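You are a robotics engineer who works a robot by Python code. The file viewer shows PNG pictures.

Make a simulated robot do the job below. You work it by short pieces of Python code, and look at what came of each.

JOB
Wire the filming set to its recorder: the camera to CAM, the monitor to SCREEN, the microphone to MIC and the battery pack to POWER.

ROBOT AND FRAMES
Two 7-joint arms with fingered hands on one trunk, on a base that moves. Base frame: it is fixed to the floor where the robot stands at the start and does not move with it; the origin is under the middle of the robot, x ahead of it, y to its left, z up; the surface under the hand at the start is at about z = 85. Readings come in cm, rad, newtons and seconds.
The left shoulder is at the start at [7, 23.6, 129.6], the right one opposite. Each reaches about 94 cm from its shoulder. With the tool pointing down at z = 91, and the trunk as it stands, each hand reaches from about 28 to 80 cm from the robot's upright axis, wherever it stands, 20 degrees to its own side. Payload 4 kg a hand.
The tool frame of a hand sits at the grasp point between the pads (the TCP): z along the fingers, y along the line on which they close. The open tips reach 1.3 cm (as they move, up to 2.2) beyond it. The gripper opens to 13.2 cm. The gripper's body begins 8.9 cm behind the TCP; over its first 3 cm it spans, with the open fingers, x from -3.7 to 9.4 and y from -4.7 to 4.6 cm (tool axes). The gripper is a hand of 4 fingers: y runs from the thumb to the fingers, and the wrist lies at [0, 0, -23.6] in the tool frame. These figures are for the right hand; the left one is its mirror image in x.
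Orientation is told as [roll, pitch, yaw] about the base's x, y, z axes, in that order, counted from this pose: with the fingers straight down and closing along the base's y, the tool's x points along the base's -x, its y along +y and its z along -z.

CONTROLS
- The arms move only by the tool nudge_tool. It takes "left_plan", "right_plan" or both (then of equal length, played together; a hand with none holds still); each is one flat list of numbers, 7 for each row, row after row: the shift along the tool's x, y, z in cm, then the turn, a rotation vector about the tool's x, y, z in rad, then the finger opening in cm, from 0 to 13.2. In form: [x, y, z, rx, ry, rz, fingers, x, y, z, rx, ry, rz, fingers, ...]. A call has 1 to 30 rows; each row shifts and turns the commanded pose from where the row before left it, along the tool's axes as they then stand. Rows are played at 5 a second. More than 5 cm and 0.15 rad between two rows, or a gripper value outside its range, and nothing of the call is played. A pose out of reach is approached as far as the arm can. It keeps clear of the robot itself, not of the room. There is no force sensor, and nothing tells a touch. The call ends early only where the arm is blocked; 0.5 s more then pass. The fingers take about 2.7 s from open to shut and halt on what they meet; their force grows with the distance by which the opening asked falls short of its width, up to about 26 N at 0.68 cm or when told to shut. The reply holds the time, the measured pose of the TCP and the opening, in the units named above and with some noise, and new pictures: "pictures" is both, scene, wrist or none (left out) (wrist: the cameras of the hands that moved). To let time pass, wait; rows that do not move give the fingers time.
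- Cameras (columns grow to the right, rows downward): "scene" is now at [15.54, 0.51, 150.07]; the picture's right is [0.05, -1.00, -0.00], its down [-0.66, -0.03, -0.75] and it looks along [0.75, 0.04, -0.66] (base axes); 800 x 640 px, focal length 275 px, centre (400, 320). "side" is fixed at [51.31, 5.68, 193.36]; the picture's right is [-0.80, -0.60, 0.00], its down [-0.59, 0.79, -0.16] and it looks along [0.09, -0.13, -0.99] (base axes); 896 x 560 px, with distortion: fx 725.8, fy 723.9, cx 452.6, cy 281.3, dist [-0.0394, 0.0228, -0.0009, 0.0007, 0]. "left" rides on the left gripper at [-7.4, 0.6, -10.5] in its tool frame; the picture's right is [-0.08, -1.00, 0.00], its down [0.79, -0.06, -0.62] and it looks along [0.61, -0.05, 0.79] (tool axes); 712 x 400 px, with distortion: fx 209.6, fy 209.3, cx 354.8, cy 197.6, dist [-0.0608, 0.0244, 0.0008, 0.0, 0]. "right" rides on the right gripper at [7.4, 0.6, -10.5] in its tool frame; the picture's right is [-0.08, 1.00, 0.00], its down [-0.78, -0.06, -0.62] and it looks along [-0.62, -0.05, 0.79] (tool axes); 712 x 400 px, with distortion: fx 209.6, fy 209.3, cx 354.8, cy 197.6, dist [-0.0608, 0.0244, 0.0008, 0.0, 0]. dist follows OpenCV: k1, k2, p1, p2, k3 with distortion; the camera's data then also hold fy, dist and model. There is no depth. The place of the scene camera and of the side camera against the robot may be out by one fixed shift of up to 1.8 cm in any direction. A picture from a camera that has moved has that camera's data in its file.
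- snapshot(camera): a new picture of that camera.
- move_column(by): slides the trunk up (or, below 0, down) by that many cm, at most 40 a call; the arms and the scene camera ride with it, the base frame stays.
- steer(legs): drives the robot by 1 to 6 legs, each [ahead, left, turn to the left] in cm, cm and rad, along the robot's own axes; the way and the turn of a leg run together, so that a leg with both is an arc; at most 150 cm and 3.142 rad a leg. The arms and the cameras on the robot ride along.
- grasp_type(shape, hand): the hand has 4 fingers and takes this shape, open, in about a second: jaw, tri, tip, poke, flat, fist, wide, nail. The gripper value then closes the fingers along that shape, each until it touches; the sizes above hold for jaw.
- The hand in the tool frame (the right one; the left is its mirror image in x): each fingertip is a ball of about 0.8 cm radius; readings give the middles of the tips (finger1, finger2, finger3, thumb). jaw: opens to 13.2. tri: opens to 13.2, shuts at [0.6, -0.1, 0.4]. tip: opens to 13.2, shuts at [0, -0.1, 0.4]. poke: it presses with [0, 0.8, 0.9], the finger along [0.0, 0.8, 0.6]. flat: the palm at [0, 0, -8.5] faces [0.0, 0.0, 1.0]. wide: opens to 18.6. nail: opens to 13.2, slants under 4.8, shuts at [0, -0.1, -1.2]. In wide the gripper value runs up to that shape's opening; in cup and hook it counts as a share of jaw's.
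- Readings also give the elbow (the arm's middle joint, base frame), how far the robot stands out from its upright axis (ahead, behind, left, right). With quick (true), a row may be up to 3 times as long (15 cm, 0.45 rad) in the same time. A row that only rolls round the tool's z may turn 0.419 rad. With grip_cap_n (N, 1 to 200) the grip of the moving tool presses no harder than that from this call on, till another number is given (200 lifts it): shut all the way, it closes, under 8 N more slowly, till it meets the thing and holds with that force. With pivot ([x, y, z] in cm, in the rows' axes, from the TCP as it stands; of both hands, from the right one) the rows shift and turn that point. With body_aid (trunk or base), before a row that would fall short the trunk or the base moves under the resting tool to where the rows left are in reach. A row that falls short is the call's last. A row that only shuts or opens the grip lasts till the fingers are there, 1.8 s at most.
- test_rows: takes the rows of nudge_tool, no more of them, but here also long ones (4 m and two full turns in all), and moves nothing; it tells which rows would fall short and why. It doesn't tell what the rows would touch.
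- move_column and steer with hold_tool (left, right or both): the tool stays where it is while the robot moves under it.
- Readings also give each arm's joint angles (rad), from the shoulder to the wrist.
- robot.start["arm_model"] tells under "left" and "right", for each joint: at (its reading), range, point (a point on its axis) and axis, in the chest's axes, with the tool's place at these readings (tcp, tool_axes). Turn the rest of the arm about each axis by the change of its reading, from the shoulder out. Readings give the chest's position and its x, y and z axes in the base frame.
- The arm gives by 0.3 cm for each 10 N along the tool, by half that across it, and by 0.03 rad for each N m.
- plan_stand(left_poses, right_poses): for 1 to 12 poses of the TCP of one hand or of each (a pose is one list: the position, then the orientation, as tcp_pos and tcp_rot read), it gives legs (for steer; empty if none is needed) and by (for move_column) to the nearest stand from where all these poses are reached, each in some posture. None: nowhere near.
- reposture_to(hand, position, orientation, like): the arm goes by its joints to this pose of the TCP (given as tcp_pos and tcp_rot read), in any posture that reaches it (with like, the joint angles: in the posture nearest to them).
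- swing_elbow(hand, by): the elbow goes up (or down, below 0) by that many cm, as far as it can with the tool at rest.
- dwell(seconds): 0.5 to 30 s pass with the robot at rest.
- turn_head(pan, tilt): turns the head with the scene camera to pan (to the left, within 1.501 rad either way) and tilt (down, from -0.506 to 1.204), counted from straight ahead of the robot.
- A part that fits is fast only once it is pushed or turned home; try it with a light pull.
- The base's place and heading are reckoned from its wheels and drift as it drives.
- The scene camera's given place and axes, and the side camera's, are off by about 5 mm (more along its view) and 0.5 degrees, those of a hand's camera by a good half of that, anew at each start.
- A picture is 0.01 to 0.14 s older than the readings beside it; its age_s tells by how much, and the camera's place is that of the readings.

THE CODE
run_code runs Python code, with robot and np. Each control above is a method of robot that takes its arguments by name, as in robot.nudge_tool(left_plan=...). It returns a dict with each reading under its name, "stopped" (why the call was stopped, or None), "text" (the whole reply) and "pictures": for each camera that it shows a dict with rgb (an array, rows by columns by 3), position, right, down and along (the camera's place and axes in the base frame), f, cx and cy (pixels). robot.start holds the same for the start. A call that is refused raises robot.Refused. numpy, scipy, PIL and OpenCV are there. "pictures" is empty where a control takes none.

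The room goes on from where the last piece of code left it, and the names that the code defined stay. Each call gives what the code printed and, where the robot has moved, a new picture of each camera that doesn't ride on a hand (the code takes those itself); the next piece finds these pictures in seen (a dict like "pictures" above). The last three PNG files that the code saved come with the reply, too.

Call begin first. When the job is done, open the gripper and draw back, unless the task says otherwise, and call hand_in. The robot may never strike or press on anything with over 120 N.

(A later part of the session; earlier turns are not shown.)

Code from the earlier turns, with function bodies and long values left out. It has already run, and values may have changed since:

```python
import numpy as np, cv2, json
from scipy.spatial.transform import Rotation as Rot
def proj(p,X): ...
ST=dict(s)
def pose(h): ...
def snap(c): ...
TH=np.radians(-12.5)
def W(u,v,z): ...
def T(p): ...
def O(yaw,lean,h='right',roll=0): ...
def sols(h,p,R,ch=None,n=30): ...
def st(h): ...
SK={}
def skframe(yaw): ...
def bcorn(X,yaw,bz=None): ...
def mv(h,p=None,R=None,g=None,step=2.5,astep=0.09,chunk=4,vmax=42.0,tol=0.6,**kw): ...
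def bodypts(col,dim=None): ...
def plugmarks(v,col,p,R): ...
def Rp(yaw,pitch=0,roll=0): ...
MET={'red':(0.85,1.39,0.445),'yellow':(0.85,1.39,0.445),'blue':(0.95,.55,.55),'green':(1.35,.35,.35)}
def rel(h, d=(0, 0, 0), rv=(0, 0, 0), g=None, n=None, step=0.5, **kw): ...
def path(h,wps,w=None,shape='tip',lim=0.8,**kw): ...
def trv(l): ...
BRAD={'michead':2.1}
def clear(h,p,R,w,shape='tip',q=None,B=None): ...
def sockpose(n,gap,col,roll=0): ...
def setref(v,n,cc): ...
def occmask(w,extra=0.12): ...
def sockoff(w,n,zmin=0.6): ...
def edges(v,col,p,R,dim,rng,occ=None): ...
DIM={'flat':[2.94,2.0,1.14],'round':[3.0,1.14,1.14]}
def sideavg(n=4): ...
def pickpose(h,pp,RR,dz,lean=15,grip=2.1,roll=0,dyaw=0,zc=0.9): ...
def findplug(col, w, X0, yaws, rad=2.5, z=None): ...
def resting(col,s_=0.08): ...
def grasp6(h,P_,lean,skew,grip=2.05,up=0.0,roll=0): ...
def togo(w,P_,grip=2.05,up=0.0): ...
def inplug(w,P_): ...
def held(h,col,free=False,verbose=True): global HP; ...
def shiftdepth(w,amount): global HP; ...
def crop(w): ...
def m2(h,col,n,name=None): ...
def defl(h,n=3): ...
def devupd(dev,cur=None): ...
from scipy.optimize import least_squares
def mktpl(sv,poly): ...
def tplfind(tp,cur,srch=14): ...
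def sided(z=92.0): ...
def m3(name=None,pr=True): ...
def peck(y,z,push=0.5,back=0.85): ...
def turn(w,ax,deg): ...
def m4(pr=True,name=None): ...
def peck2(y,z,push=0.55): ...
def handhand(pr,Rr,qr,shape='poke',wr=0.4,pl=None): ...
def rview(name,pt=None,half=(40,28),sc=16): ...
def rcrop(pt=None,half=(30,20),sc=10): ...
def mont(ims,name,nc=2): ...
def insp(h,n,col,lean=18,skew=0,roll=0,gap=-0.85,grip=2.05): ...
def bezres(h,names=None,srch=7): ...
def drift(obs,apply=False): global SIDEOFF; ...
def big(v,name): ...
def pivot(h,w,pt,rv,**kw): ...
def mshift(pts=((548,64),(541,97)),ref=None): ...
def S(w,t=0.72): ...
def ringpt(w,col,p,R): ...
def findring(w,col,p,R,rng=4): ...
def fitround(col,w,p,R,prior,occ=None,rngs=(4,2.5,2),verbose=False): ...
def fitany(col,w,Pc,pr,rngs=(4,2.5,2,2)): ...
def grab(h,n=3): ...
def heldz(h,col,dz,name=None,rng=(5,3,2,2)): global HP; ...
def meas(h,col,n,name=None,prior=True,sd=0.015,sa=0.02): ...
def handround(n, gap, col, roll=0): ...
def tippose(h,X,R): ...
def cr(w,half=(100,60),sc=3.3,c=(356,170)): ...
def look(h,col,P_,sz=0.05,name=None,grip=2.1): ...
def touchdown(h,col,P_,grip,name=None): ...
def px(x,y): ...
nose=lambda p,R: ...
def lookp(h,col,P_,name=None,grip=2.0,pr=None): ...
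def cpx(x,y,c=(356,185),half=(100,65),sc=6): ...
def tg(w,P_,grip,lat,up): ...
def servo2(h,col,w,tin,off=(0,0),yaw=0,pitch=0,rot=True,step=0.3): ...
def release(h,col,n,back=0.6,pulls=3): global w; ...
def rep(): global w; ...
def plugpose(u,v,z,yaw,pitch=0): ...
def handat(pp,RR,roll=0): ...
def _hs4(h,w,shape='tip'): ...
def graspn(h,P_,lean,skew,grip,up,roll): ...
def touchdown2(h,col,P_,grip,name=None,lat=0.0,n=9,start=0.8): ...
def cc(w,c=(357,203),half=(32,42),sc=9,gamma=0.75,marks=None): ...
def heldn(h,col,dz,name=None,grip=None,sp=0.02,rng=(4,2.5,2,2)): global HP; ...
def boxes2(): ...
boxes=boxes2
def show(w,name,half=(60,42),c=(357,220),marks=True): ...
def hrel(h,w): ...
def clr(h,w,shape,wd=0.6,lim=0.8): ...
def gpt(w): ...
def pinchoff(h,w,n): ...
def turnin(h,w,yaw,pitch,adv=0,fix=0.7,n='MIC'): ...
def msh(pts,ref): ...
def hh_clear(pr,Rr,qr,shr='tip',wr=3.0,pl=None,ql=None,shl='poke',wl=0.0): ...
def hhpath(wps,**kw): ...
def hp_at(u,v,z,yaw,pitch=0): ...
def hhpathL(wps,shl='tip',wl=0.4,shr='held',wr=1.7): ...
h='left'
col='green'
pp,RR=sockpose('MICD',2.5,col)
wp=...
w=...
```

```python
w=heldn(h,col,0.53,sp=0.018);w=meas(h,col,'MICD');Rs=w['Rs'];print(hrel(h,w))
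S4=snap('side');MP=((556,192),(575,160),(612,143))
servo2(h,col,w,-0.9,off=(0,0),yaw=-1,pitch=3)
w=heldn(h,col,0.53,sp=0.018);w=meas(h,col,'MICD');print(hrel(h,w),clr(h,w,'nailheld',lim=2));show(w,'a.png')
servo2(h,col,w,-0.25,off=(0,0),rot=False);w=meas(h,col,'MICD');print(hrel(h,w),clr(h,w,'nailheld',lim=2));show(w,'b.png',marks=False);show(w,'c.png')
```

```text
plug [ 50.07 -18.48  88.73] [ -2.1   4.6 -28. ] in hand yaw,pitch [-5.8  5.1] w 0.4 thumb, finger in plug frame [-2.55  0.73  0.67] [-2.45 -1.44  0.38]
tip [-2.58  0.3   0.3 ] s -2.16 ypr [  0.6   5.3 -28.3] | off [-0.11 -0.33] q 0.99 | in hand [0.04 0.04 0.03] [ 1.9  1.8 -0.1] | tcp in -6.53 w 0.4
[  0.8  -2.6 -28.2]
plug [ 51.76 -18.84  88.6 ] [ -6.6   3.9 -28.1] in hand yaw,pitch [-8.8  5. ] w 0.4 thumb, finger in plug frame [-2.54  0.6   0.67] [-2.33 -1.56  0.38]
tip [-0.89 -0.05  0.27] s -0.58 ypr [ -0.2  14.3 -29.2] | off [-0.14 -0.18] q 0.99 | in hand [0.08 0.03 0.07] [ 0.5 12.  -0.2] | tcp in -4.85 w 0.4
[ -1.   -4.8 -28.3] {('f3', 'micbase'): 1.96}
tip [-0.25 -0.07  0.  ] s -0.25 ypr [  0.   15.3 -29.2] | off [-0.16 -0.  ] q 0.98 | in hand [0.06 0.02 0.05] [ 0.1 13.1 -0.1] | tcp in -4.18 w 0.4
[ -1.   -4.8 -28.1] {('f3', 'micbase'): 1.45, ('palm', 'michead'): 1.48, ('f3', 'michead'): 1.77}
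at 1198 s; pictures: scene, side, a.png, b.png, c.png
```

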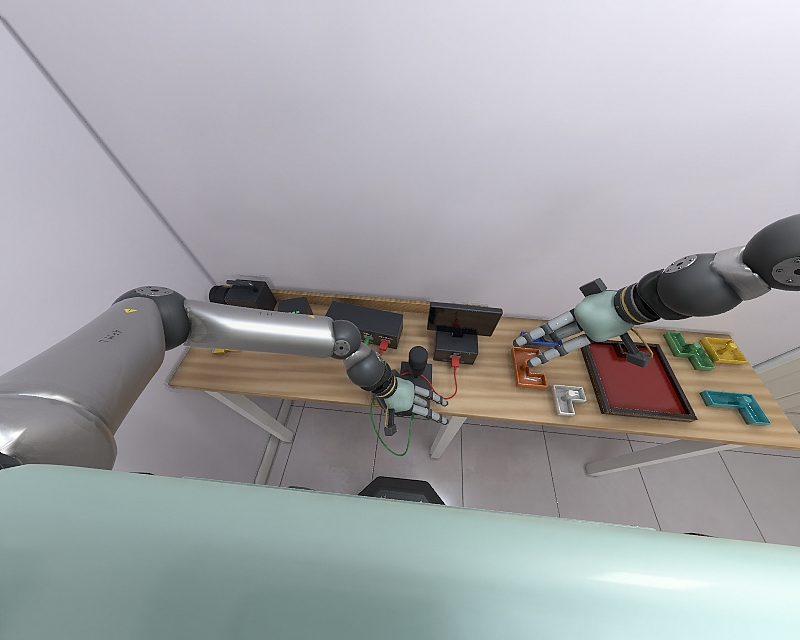

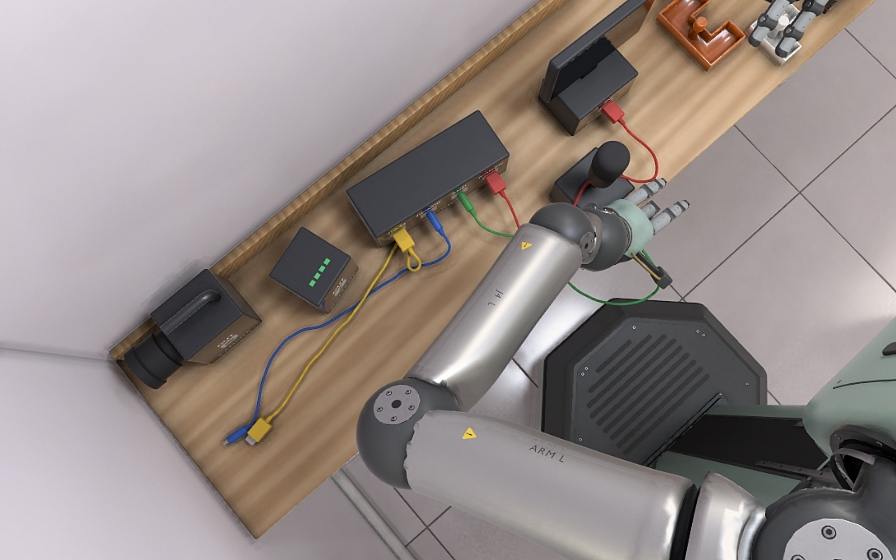

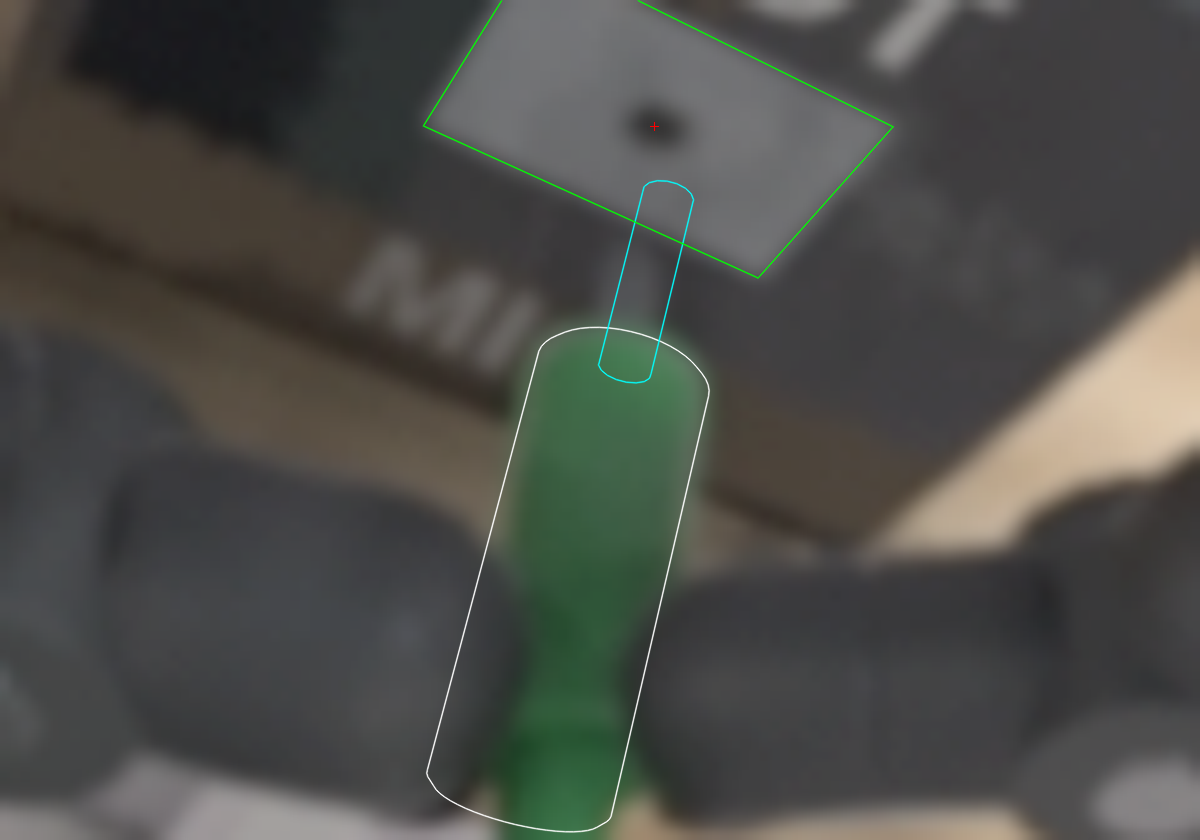

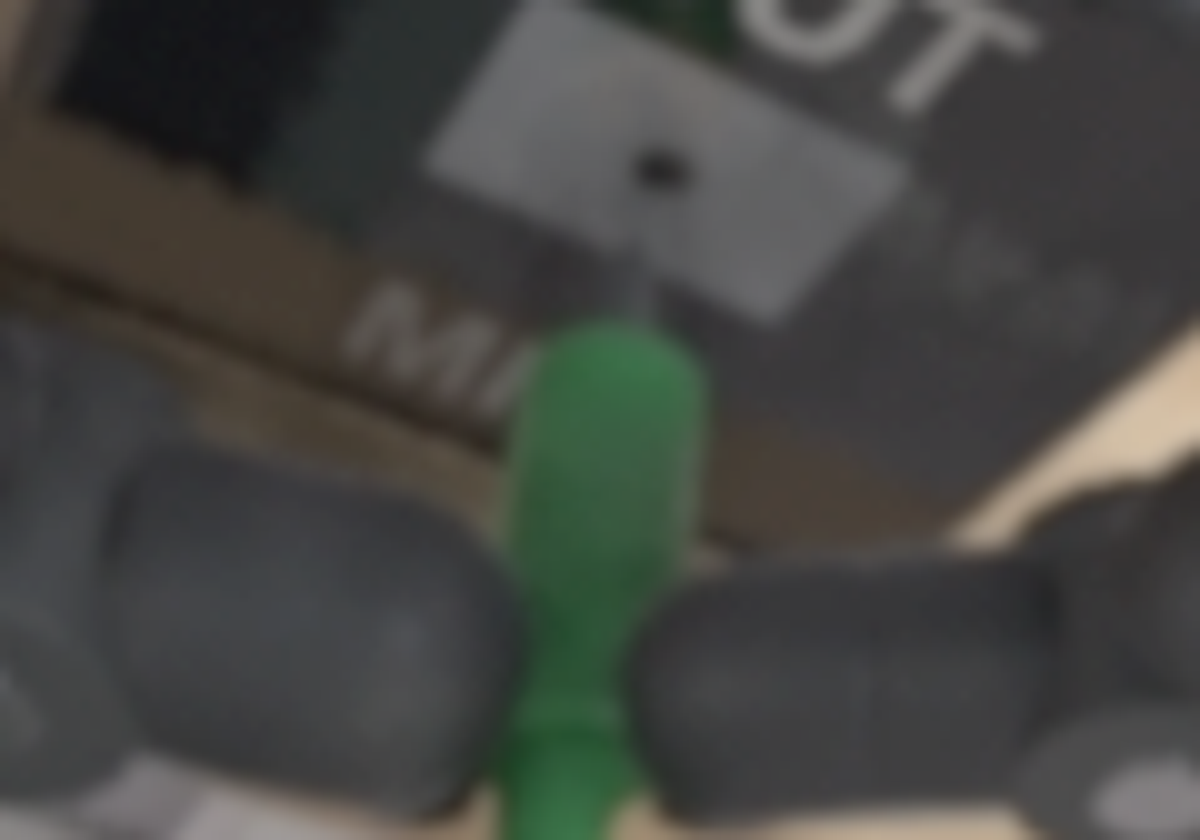

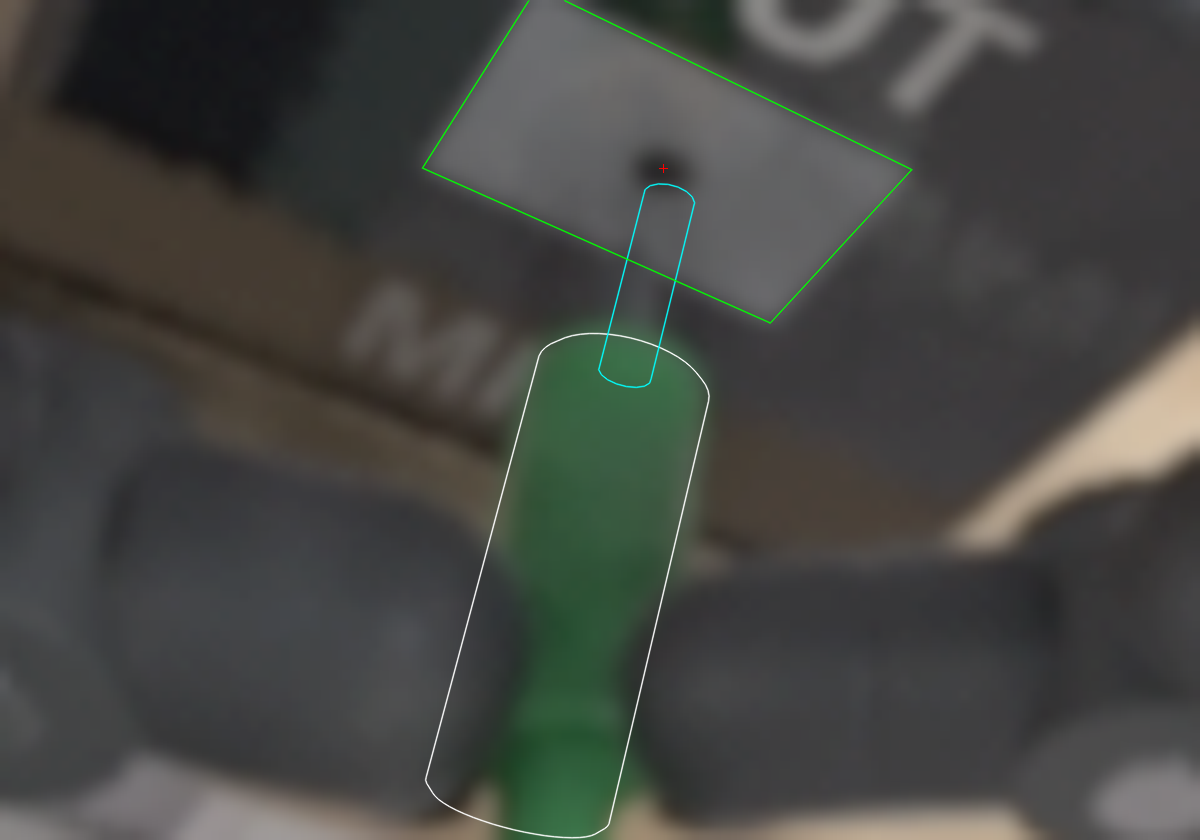

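```python
def toolfwd(h,w): return w['R']@(np.diag([1.,-1,-1]) if h=='left' else np.diag([-1.,1,-1]))
def fitpin(h,col,w,PP,g0,a0=(0,0),sl=0.04,sg=0.06,sa=0.1):
    Rt=toolfwd(h,w);c0=w['p']+w['R']@PP;dim=np.array(DIM['round'],float);B=bodypts(col,dim);occ=occmask(w,0.2)
    def mk(x):
        RR=Rt@Rot.from_euler('ZY',[x[0],-x[1]]).as_matrix();return c0+Rt[:,1]*x[3]+RR[:,0]*x[2],RR
    x=np.array([np.radians(a0[0]),np.radians(a0[1]),g0,0,0]);x0=x.copy()
    for rng in (4,2.5,2):
        p,R=mk(x);e=edges(w,col,p,R,dim,rng,occ);Xb=B[e[:,0].astype(int)]*(1-e[:,2:3])+B[e[:,1].astype(int)]*e[:,2:3]
        k=Xb[:,0]>-1.7;e=e[k];Xb=Xb[k];rp,rd,rs,rq=findring(w,col,p,R,2)
        def f(x):
            pp,RR=mk(x);r=(np.sum((proj(w,Xb@RR.T+pp)-e[:,3:5])*e[:,5:7],1)+x[4])/(0.4*max(rng,2));r=np.sign(r)*np.sqrt(np.log1p(r*r))
            return np.r_[r,(np.ravel(proj(w,ringpt(w,col,pp,RR)[0]))-rp)@rd/0.4,(x[:2]-x0[:2])/sa,(x[2]-g0)/sg,x[3]/sl,x[4]/0.3]
        x=least_squares(f,x).x
    return mk(x),x
def measr(h,col,n,sg=0.06):
    global PX
    w=grab(h);P_,x=fitpin(h,col,w,PP,PX[2],np.degrees(PX[:2]),sg=sg);PX=x
    off,q=sockoff(w,n);X,yw=SK[n];nn,l,z=skframe(yw);Xs=X+off[0]*l+off[1]*z
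    Rs=Rp(np.degrees(yw-TH));d=Rs.T@(P_[0]+P_[1][:,0]*MET[col][0]-Xs);ax=Rs.T@P_[1][:,0];a=np.degrees([np.arctan2(ax[1],ax[0]),np.arcsin(ax[2])])
    rr=Rs.T@(Xs-w['position']);t=rr[1:]/np.linalg.norm(rr[1:]);w['s']=d[0]-(d[1:]@t)*rr[0]/np.linalg.norm(rr[1:])
    w['P']=P_;w['d']=d;w['a']=a;w['Rs']=Rs;c=proj(w,bcorn(Xs,yw))
    print('tip',d.round(2),'s %.2f'%w['s'],'yaw,pitch',a.round(1),'| off',off.round(2),'q %.2f'%q,'| in hand',np.degrees(x[:2]).round(1),x[2:].round(2),'| tcp in %.2f'%((w['p']-X)@nn),'w',ST[h+'_width'])
    w['mk']=plugmarks(w,col,*P_)+[(np.r_[c,c[:1]],(0,255,0)),(proj(w,Xs),(255,0,0))];return w
PP=np.array([-0.01,-0.39,-0.695]);PX=np.array([np.radians(-2),np.radians(3),2.56,0,0])
w=measr(h,col,'MICD');w=measr(h,col,'MICD');show(w,'a.png');print(hrel(h,w))
```

```text
tip [-0.22 -0.06 -0.42] s -0.64 yaw,pitch [-0.3  0.4] | off [-0.17 -0.  ] q 0.98 | in hand [-1.8  4.9] [ 2.57 -0.01  0.34] | tcp in -4.18 w 0.4
tip [-0.22 -0.06 -0.42] s -0.64 yaw,pitch [-0.3  0.4] | off [-0.17 -0.  ] q 0.98 | in hand [-1.8  4.9] [ 2.57 -0.01  0.33] | tcp in -4.17 w 0.4
[ -1.   -4.8 -28.1]
at 1199 s; pictures: scene, side, a.png
```

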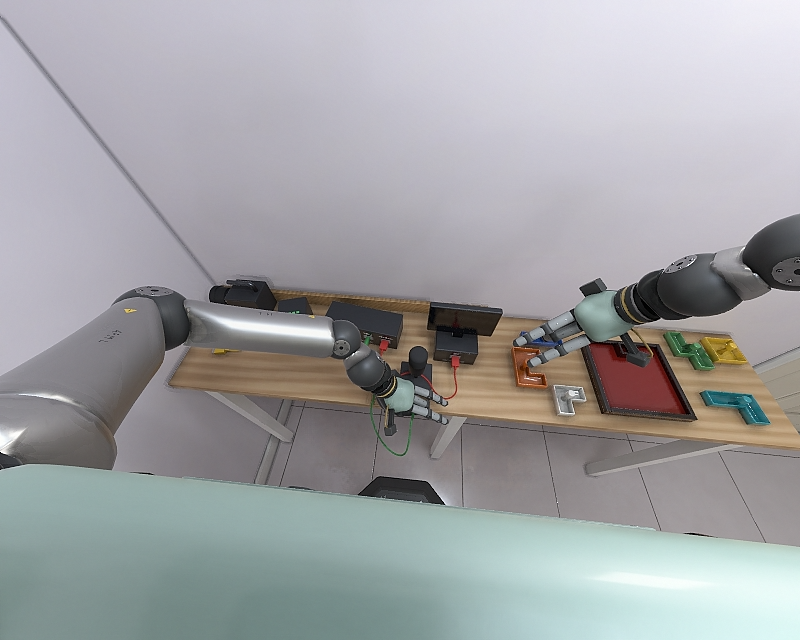

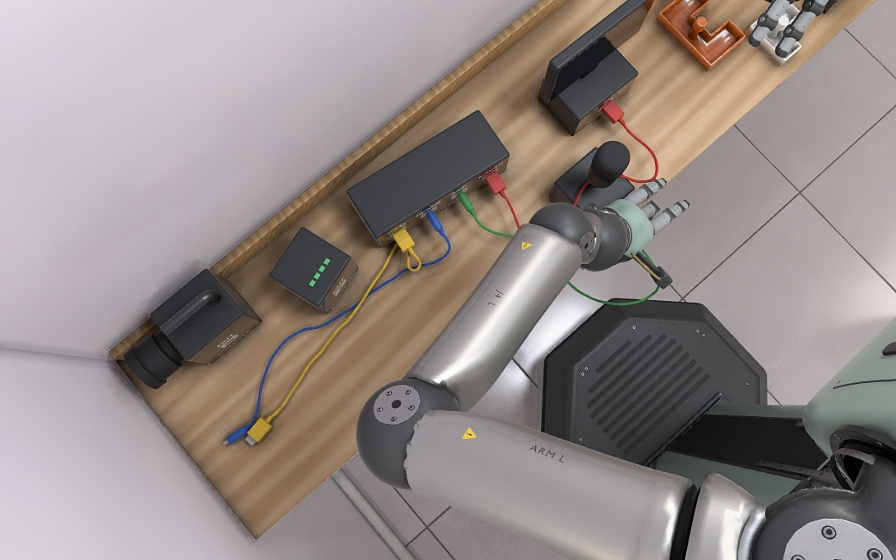

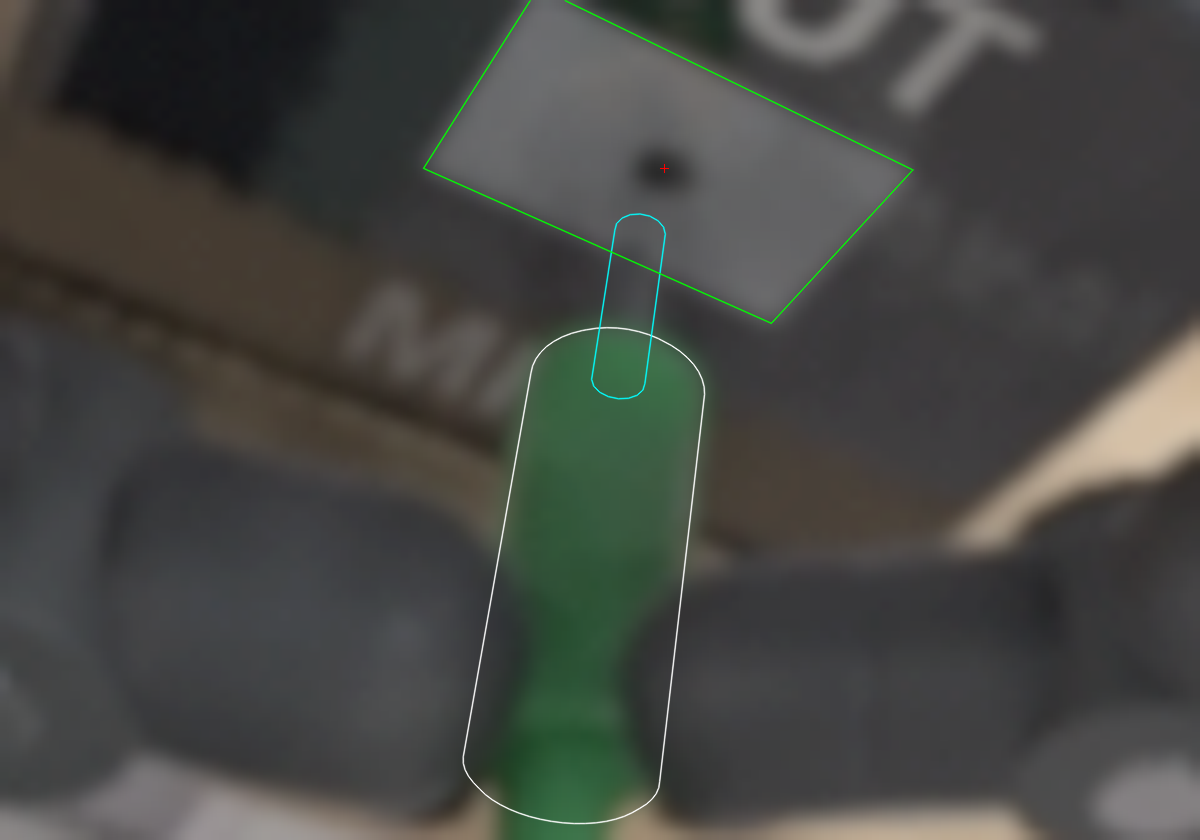

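```python
servo2(h,col,w,-0.35,off=(0,0),yaw=0,pitch=2.5);w=measr(h,col,'MICD')
servo2(h,col,w,-0.1,off=(0,0),rot=False);w=measr(h,col,'MICD');show(w,'a.png',marks=False)
for i in range(3):
    rel(h,Rs[:,0]*0.2);w=measr(h,col,'MICD')
print(hrel(h,w),clr(h,w,'nailheld',lim=1.5),pinchoff(h,w,'MICD').round(2),msh(MP,S4));show(w,'b.png',marks=False)
```

```text
tip [-0.27  0.01 -0.06] s -0.33 yaw,pitch [0.1 1.7] | off [-0.11 -0.01] q 0.98 | in hand [-1.7  4.3] [ 2.56 -0.01  0.45] | tcp in -4.20 w 0.4
tip [-0.21  0.06  0.05] s -0.14 yaw,pitch [0.1 0.9] | off [-0.23 -0.2 ] q 0.98 | in hand [-1.3  3.7] [ 2.57 -0.02  0.45] | tcp in -4.15 w 0.4
tip [0.08 0.06 0.09] s 0.19 yaw,pitch [0.6 2.2] | off [-0.06 -0.01] q 0.98 | in hand [-1.5  5. ] [ 2.56 -0.03  0.4 ] | tcp in -3.85 w 0.44
tip [0.08 0.11 0.29] s 0.40 yaw,pitch [0.3 4.3] | off [ 0.01 -0.14] q 0.98 | in hand [-2.7  6.6] [ 2.56 -0.02  0.36] | tcp in -3.84 w 0.44
tip [0.29 0.08 0.25] s 0.55 yaw,pitch [0.2 5.1] | off [-0.07 -0.05] q 0.97 | in hand [-3.2  7.4] [ 2.56 -0.02  0.26] | tcp in -3.61 w 0.44
[ -0.5  -2.9 -28. ] {('f3', 'micbase'): 1.37, ('palm', 'michead'): 1.38} [-3.52  0.07 -0.1 ] [[-0.0, 0.01], [-0.0, 0.0], [-0.01, -0.0]]
at 1204 s; pictures: scene, side, a.png, b.png
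```

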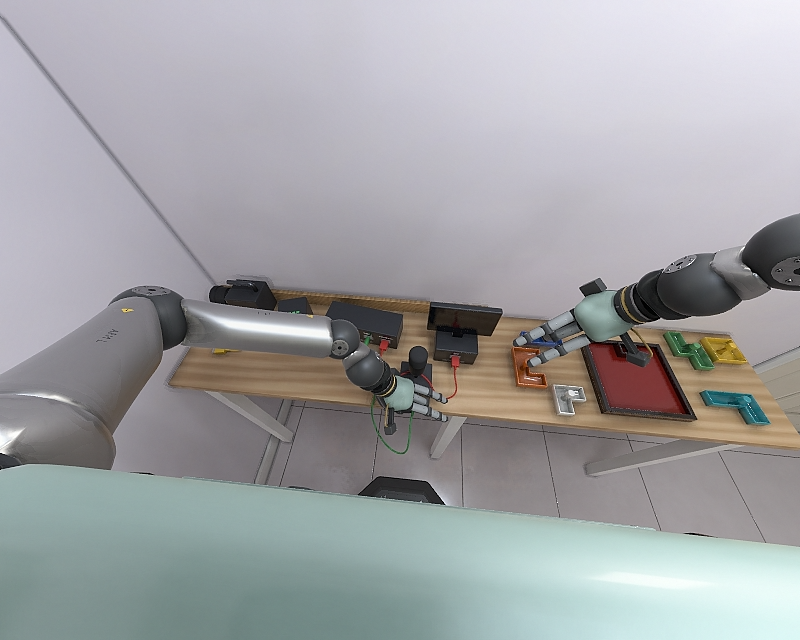

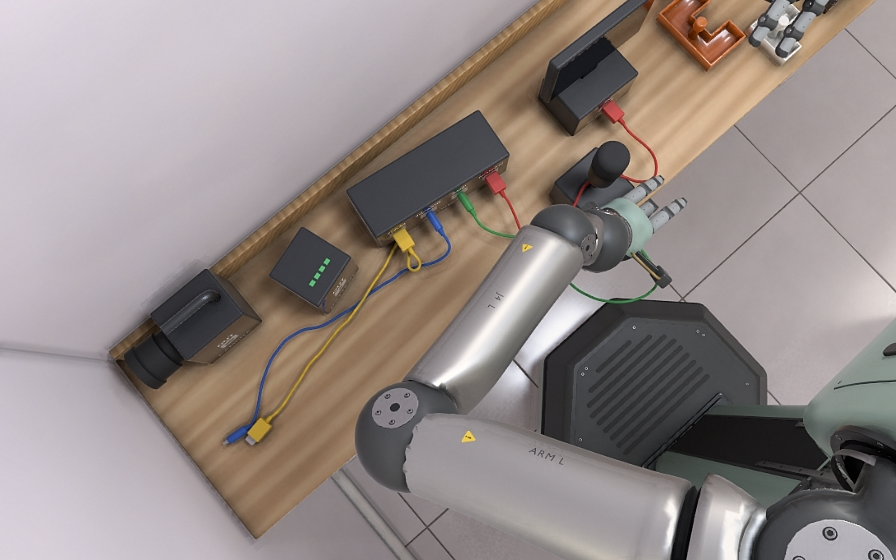

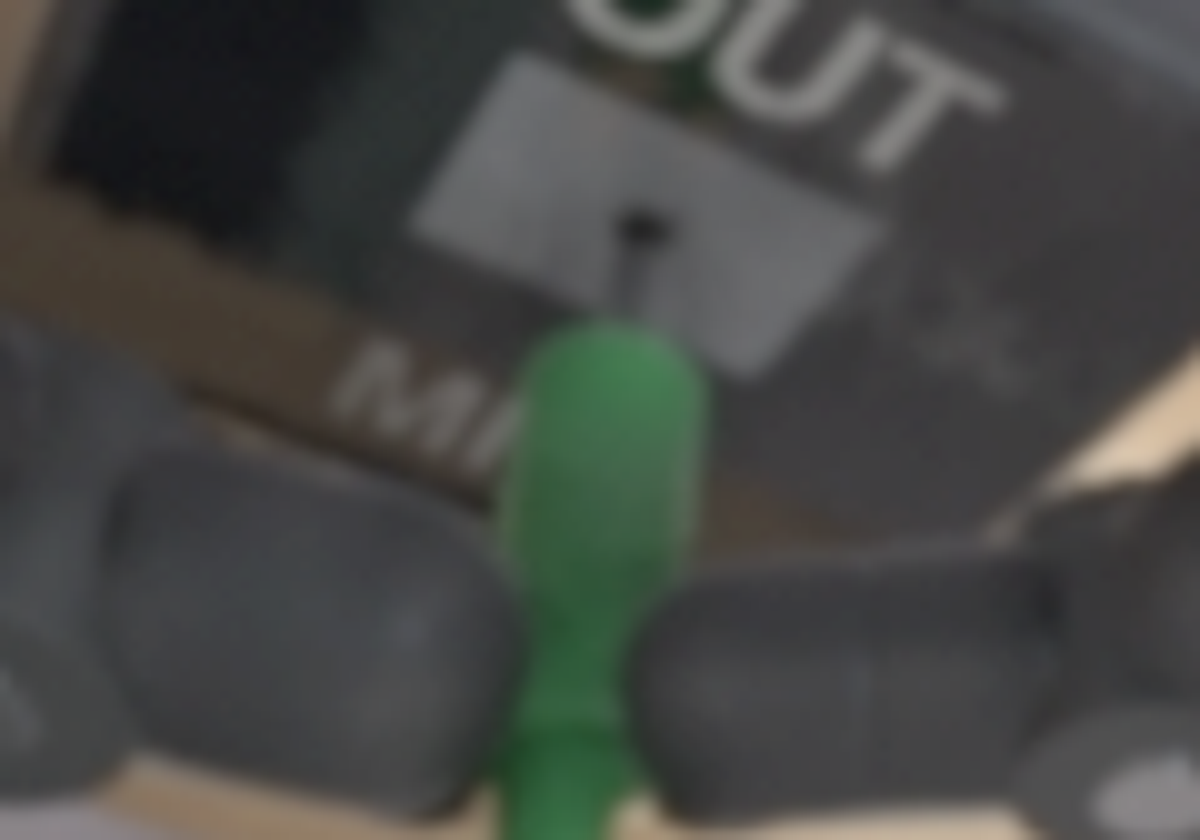

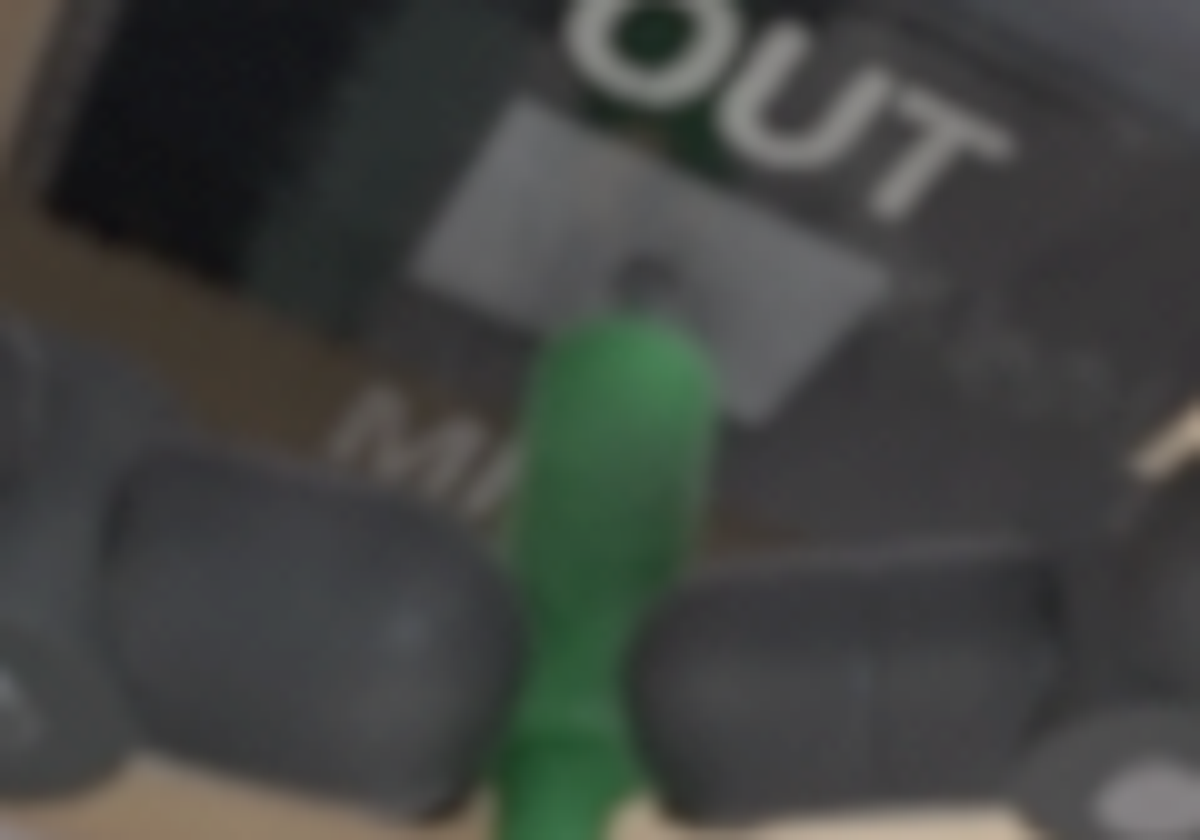

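```python
def alignstep(h,w,adv,yaw=0,pitch=0,k=0.8,lever=None):
    Rs=w['Rs'];rv=Rs@np.radians([0,-pitch,yaw]);Q=Rot.from_rotvec(rv).as_matrix()
    lever=lever or (np.linalg.norm(gpt(w)-w['P'][0])+MET[col][0]-max(0,w['s'])/2)
    return rel(h,(Q-np.eye(3))@(w['p']-gpt(w))+Rs@np.array([adv,k*lever*np.radians(w['a'][0]),k*lever*np.radians(w['a'][1])]),rv,n=2)
alignstep(h,w,0.1,pitch=2);w=measr(h,col,'MICD')
alignstep(h,w,0.2,pitch=2,k=0.6);w=measr(h,col,'MICD');print(hrel(h,w),clr(h,w,'nailheld',lim=1.5),msh(MP,S4))
rel(h,(0,0,0),g=0.0,n=2,grip_cap_n=22)
tot=0
for i in range(7):
    alignstep(h,w,0.17,k=0.3);tot+=0.17;w=measr(h,col,'MICD');m=msh(MP,S4);print('  cmd %.2f'%tot,clr(h,w,'nailheld',lim=0.8),m)
    if w['s']>1.3 or ST['left_width']<0.1 or (m[0] and np.linalg.norm(m[0])>0.2) or (m[2] and np.linalg.norm(m[2])>0.3): break
show(w,'a.png',marks=False);big(w,'c.png')
```

```text
tip [0.32 0.1  0.2 ] s 0.55 yaw,pitch [ 1. -0.] | off [-0.1  -0.11] q 0.97 | in hand [1.1 1.3] [ 2.51 -0.02  0.26] | tcp in -3.54 w 0.41
tip [0.5  0.08 0.19] s 0.72 yaw,pitch [-0.4 -0.5] | off [-0.04 -0.1 ] q 0.97 | in hand [ 1.2 -1.3] [ 2.51 -0.03  0.2 ] | tcp in -3.35 w 0.38
[ -0.8   1.2 -27.9] {} [[-0.0, 0.01], [-0.01, -0.0], [0.01, -0.01]]
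tip [0.49 0.12 0.26] s 0.79 yaw,pitch [0.1 0.7] | off [-0.01 -0.11] q 0.97 | in hand [ 1.  -0.2] [ 2.5  -0.02  0.19] | tcp in -3.35 w 0.37
  cmd 0.17 {} [[0.01, 0.01], [-0.01, -0.0], [0.01, -0.01]]
tip [0.62 0.09 0.21] s 0.86 yaw,pitch [0.  0.2] | off [-0.11 -0.16] q 0.97 | in hand [ 1.2 -0.6] [ 2.51 -0.02  0.15] | tcp in -3.23 w 0.3
  cmd 0.34 {} [[-0.0, 0.0], [0.0, -0.01], [0.0, -0.01]]
tip [0.65 0.12 0.27] s 0.96 yaw,pitch [-0.3  1.5] | off [-0.13 -0.23] q 0.97 | in hand [0.4 0.7] [ 2.49 -0.02  0.12] | tcp in -3.18 w 0.3
  cmd 0.51 {} [[-0.01, -0.0], [-0.01, -0.0], [-0.0, -0.01]]
tip [0.79 0.08 0.19] s 1.00 yaw,pitch [0.1 1. ] | off [-0.14 -0.17] q 0.97 | in hand [1.  0.4] [ 2.48 -0.02  0.09] | tcp in -3.03 w 0.3
  cmd 0.68 {} [[-0.01, -0.0], [-0.01, -0.01], [-0.0, -0.01]]
tip [0.92 0.06 0.14] s 1.07 yaw,pitch [0.  1.1] | off [-0.16  0.01] q 0.96 | in hand [0.8 0.5] [ 2.46 -0.01  0.1 ] | tcp in -2.88 w 0.3
  cmd 0.85 {} [[-0.01, -0.01], [-0.02, -0.01], [-0.0, -0.01]]
tip [0.86 0.09 0.2 ] s 1.08 yaw,pitch [-0.2  1.2] | off [-0.04 -0.12] q 0.98 | in hand [0.6 0.5] [ 2.44 -0.    0.11] | tcp in -2.92 w 0.3
  cmd 1.02 {} [[-0.02, -0.0], [-0.01, -0.01], [-0.01, -0.02]]
tip [1.18 0.08 0.21] s 1.40 yaw,pitch [-0.2  1. ] | off [-0.01 -0.  ] q 0.97 | in hand [0.7 0.3] [ 2.46 -0.   -0.01] | tcp in -2.62 w 0.34
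  cmd 1.19 {} [[-0.07, -0.07], [-0.13, -0.01], [-0.1, -0.08]]
at 1215 s; pictures: scene, side, a.png, c.png
```

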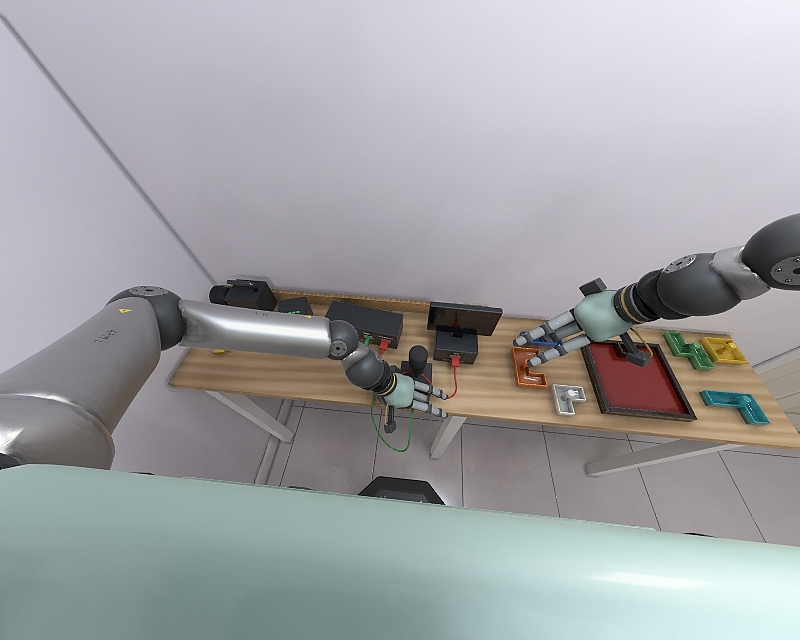

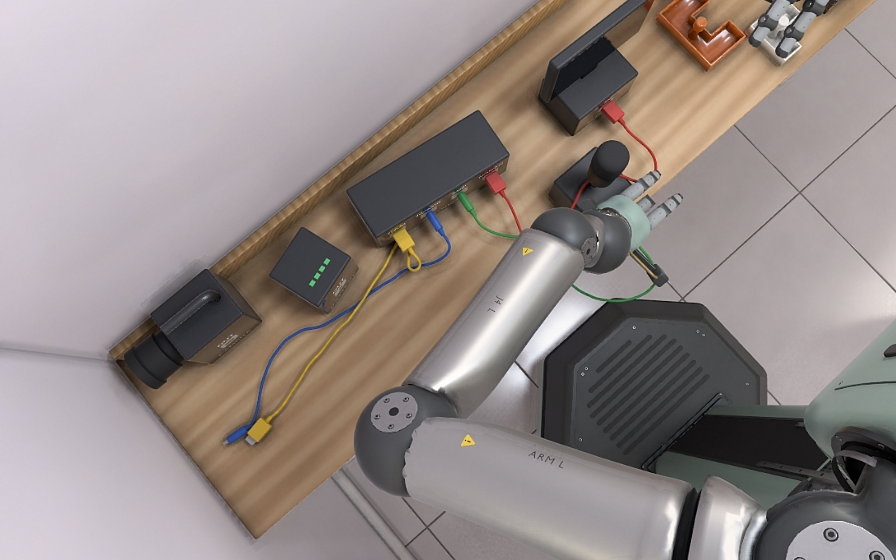

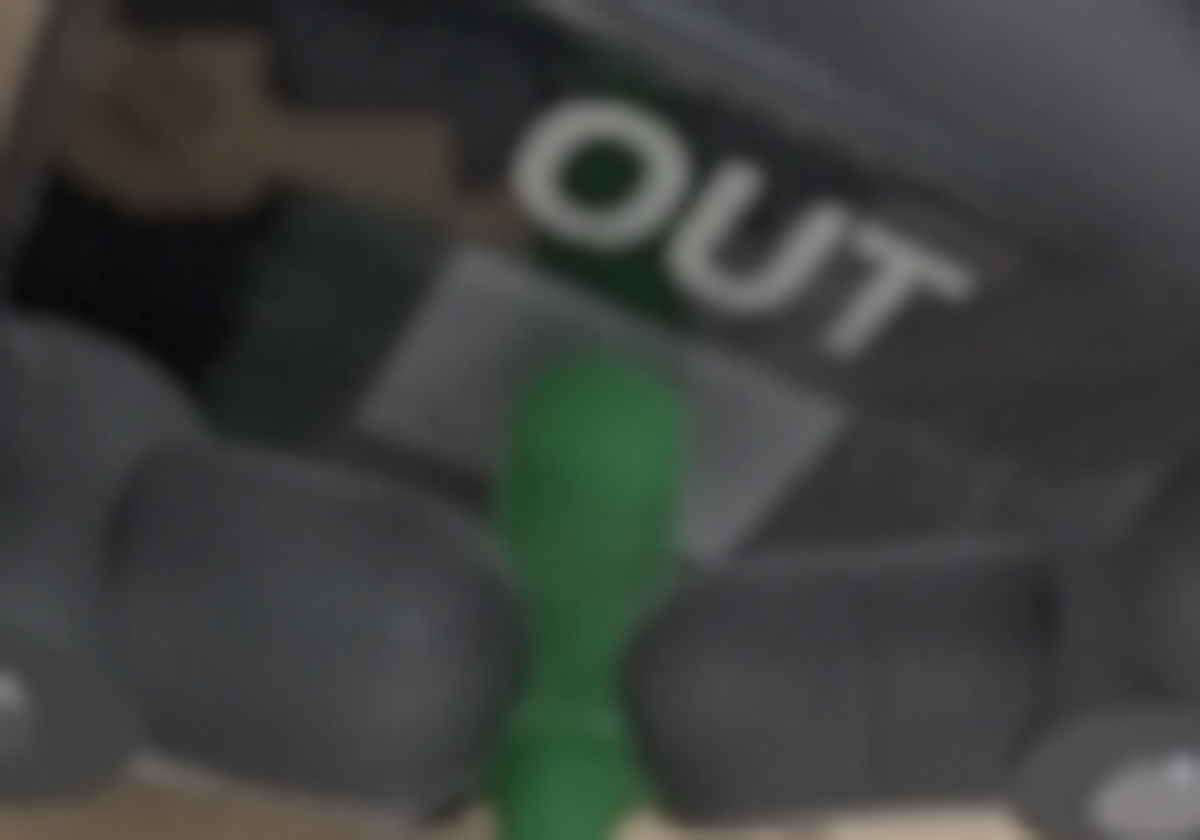

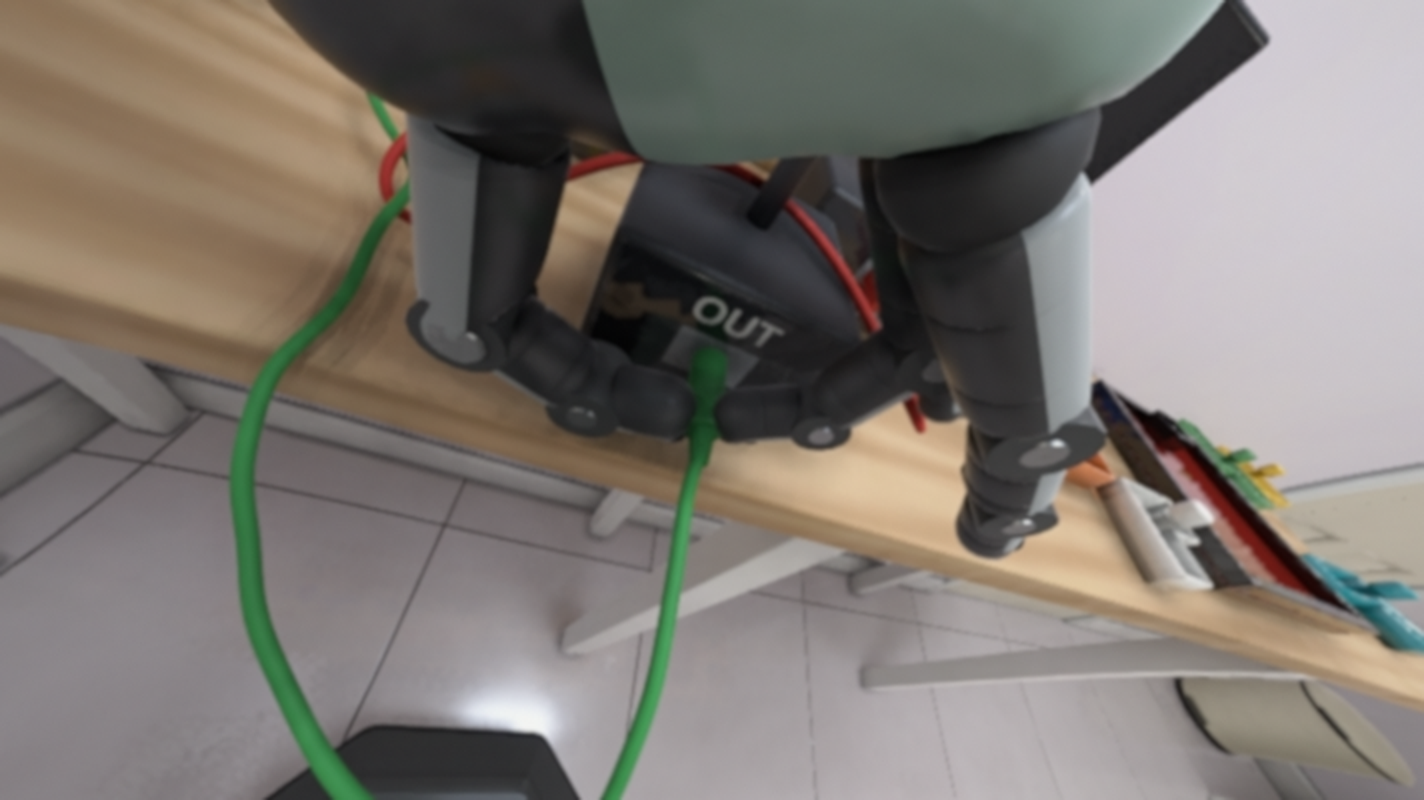

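```python
def releaser(h,col,n,back=0.5,pulls=3):
    global w
    rel(h,-Rs[:,0]*back);w=measr(h,col,n)
    rel(h,(0,0,0),grip_cap_n=3,n=3)
    for i in range(pulls):
        rel(h,-Rs[:,0]*0.25);w=measr(h,col,n,sg=0.4)
releaser(h,col,'MICD');show(w,'a.png',marks=False);print(msh(MP,S4))
```

```text
tip [1.18 0.09 0.22] s 1.42 yaw,pitch [-0.1  1.2] | off [-0.03 -0.22] q 0.97 | in hand [0.6 0.2] [ 2.46  0.   -0.01] | tcp in -2.62 w 0.33
tip [0.97 0.17 0.36] s 1.37 yaw,pitch [1.1 0.7] | off [-0.16 -0.24] q 0.97 | in hand [1.8 0.3] [2.41 0.01 0.02] | tcp in -2.78 w 0.31
tip [0.84 0.22 0.47] s 1.36 yaw,pitch [2.  1.5] | off [-0.11 -0.05] q 0.97 | in hand [2.4 1.3] [2.46 0.   0.01] | tcp in -2.96 w 0.32
tip [0.66 0.34 0.71] s 1.48 yaw,pitch [4.2 5.5] | off [-0.04 -0.06] q 0.97 | in hand [2.3 5.8] [ 2.64 -0.01 -0.08] | tcp in -3.29 w 0.32
[[-0.07, -0.07], [-0.11, -0.03], [-0.1, -0.08]]
at 1221 s; pictures: scene, side, a.png
```

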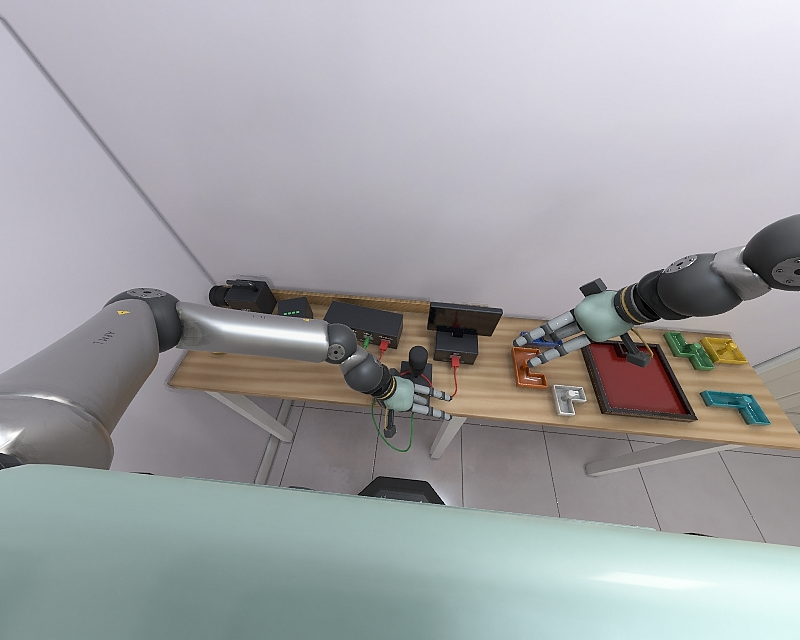

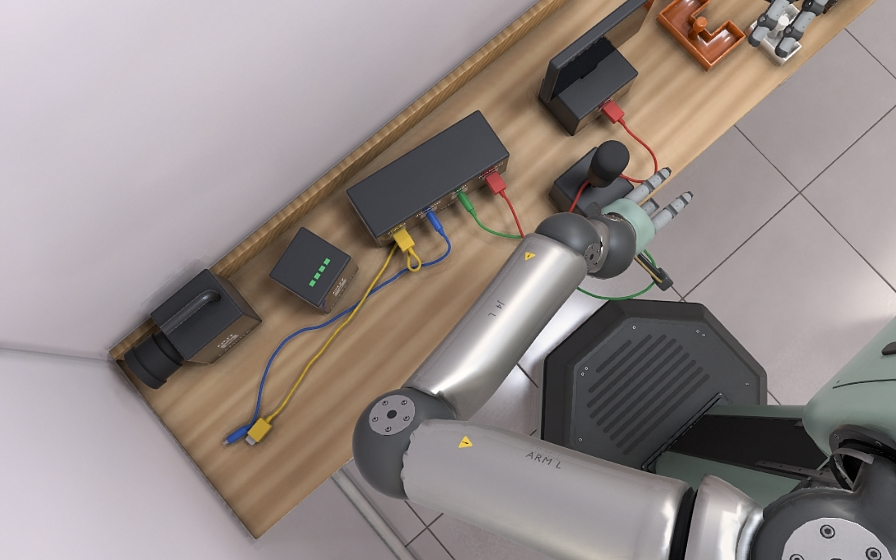

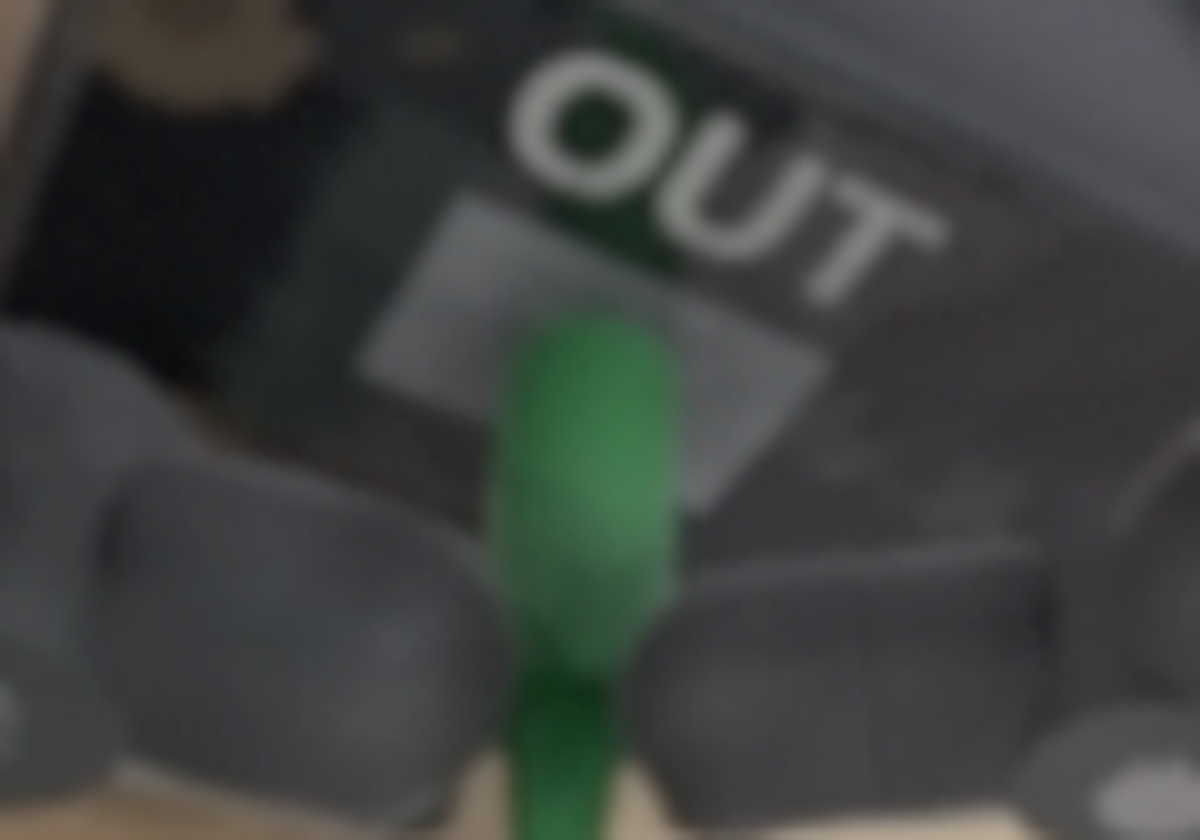

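```python
rel(h,(0,0,0),g=1.6,n=3)
rel(h,-Rs[:,0]*2.2,step=0.6)
up=-pose(h)[1][:,2]
rel(h,-Rs[:,0]*0.8+up*4,step=0.8)
w=grab(h);big(w,'a.png');PLUGGED=['CAM','POWER','MON','MIC','SCREEN','MICD']
wp=[(W(47,-8,99),O(5,3,h,-15)),(W(54,12,101),O(20,3,h,-5)),(W(57,28,97),O(50,3,h,-3))]
print(path(h,wp,w=1.6,shape='nail',lim=2))
for a in wp: mv(h,*a)
w=grab(h);big(w,'b.png');st(h)
```

```text
clear left [] jmargin 0.15
every row is in reach
True
left uvz [56.74 28.14 97.08] yaw 50.2 lean 3.4 roll -3.0 w 1.64 elbow [ 30.  39. 139.] q [1.356, 1.382, -1.754, 1.876, -1.136, -0.201, 1.33] chest [ 15.2 -17.9 141.5]
at 1235 s; pictures: scene, side, a.png, b.png
```

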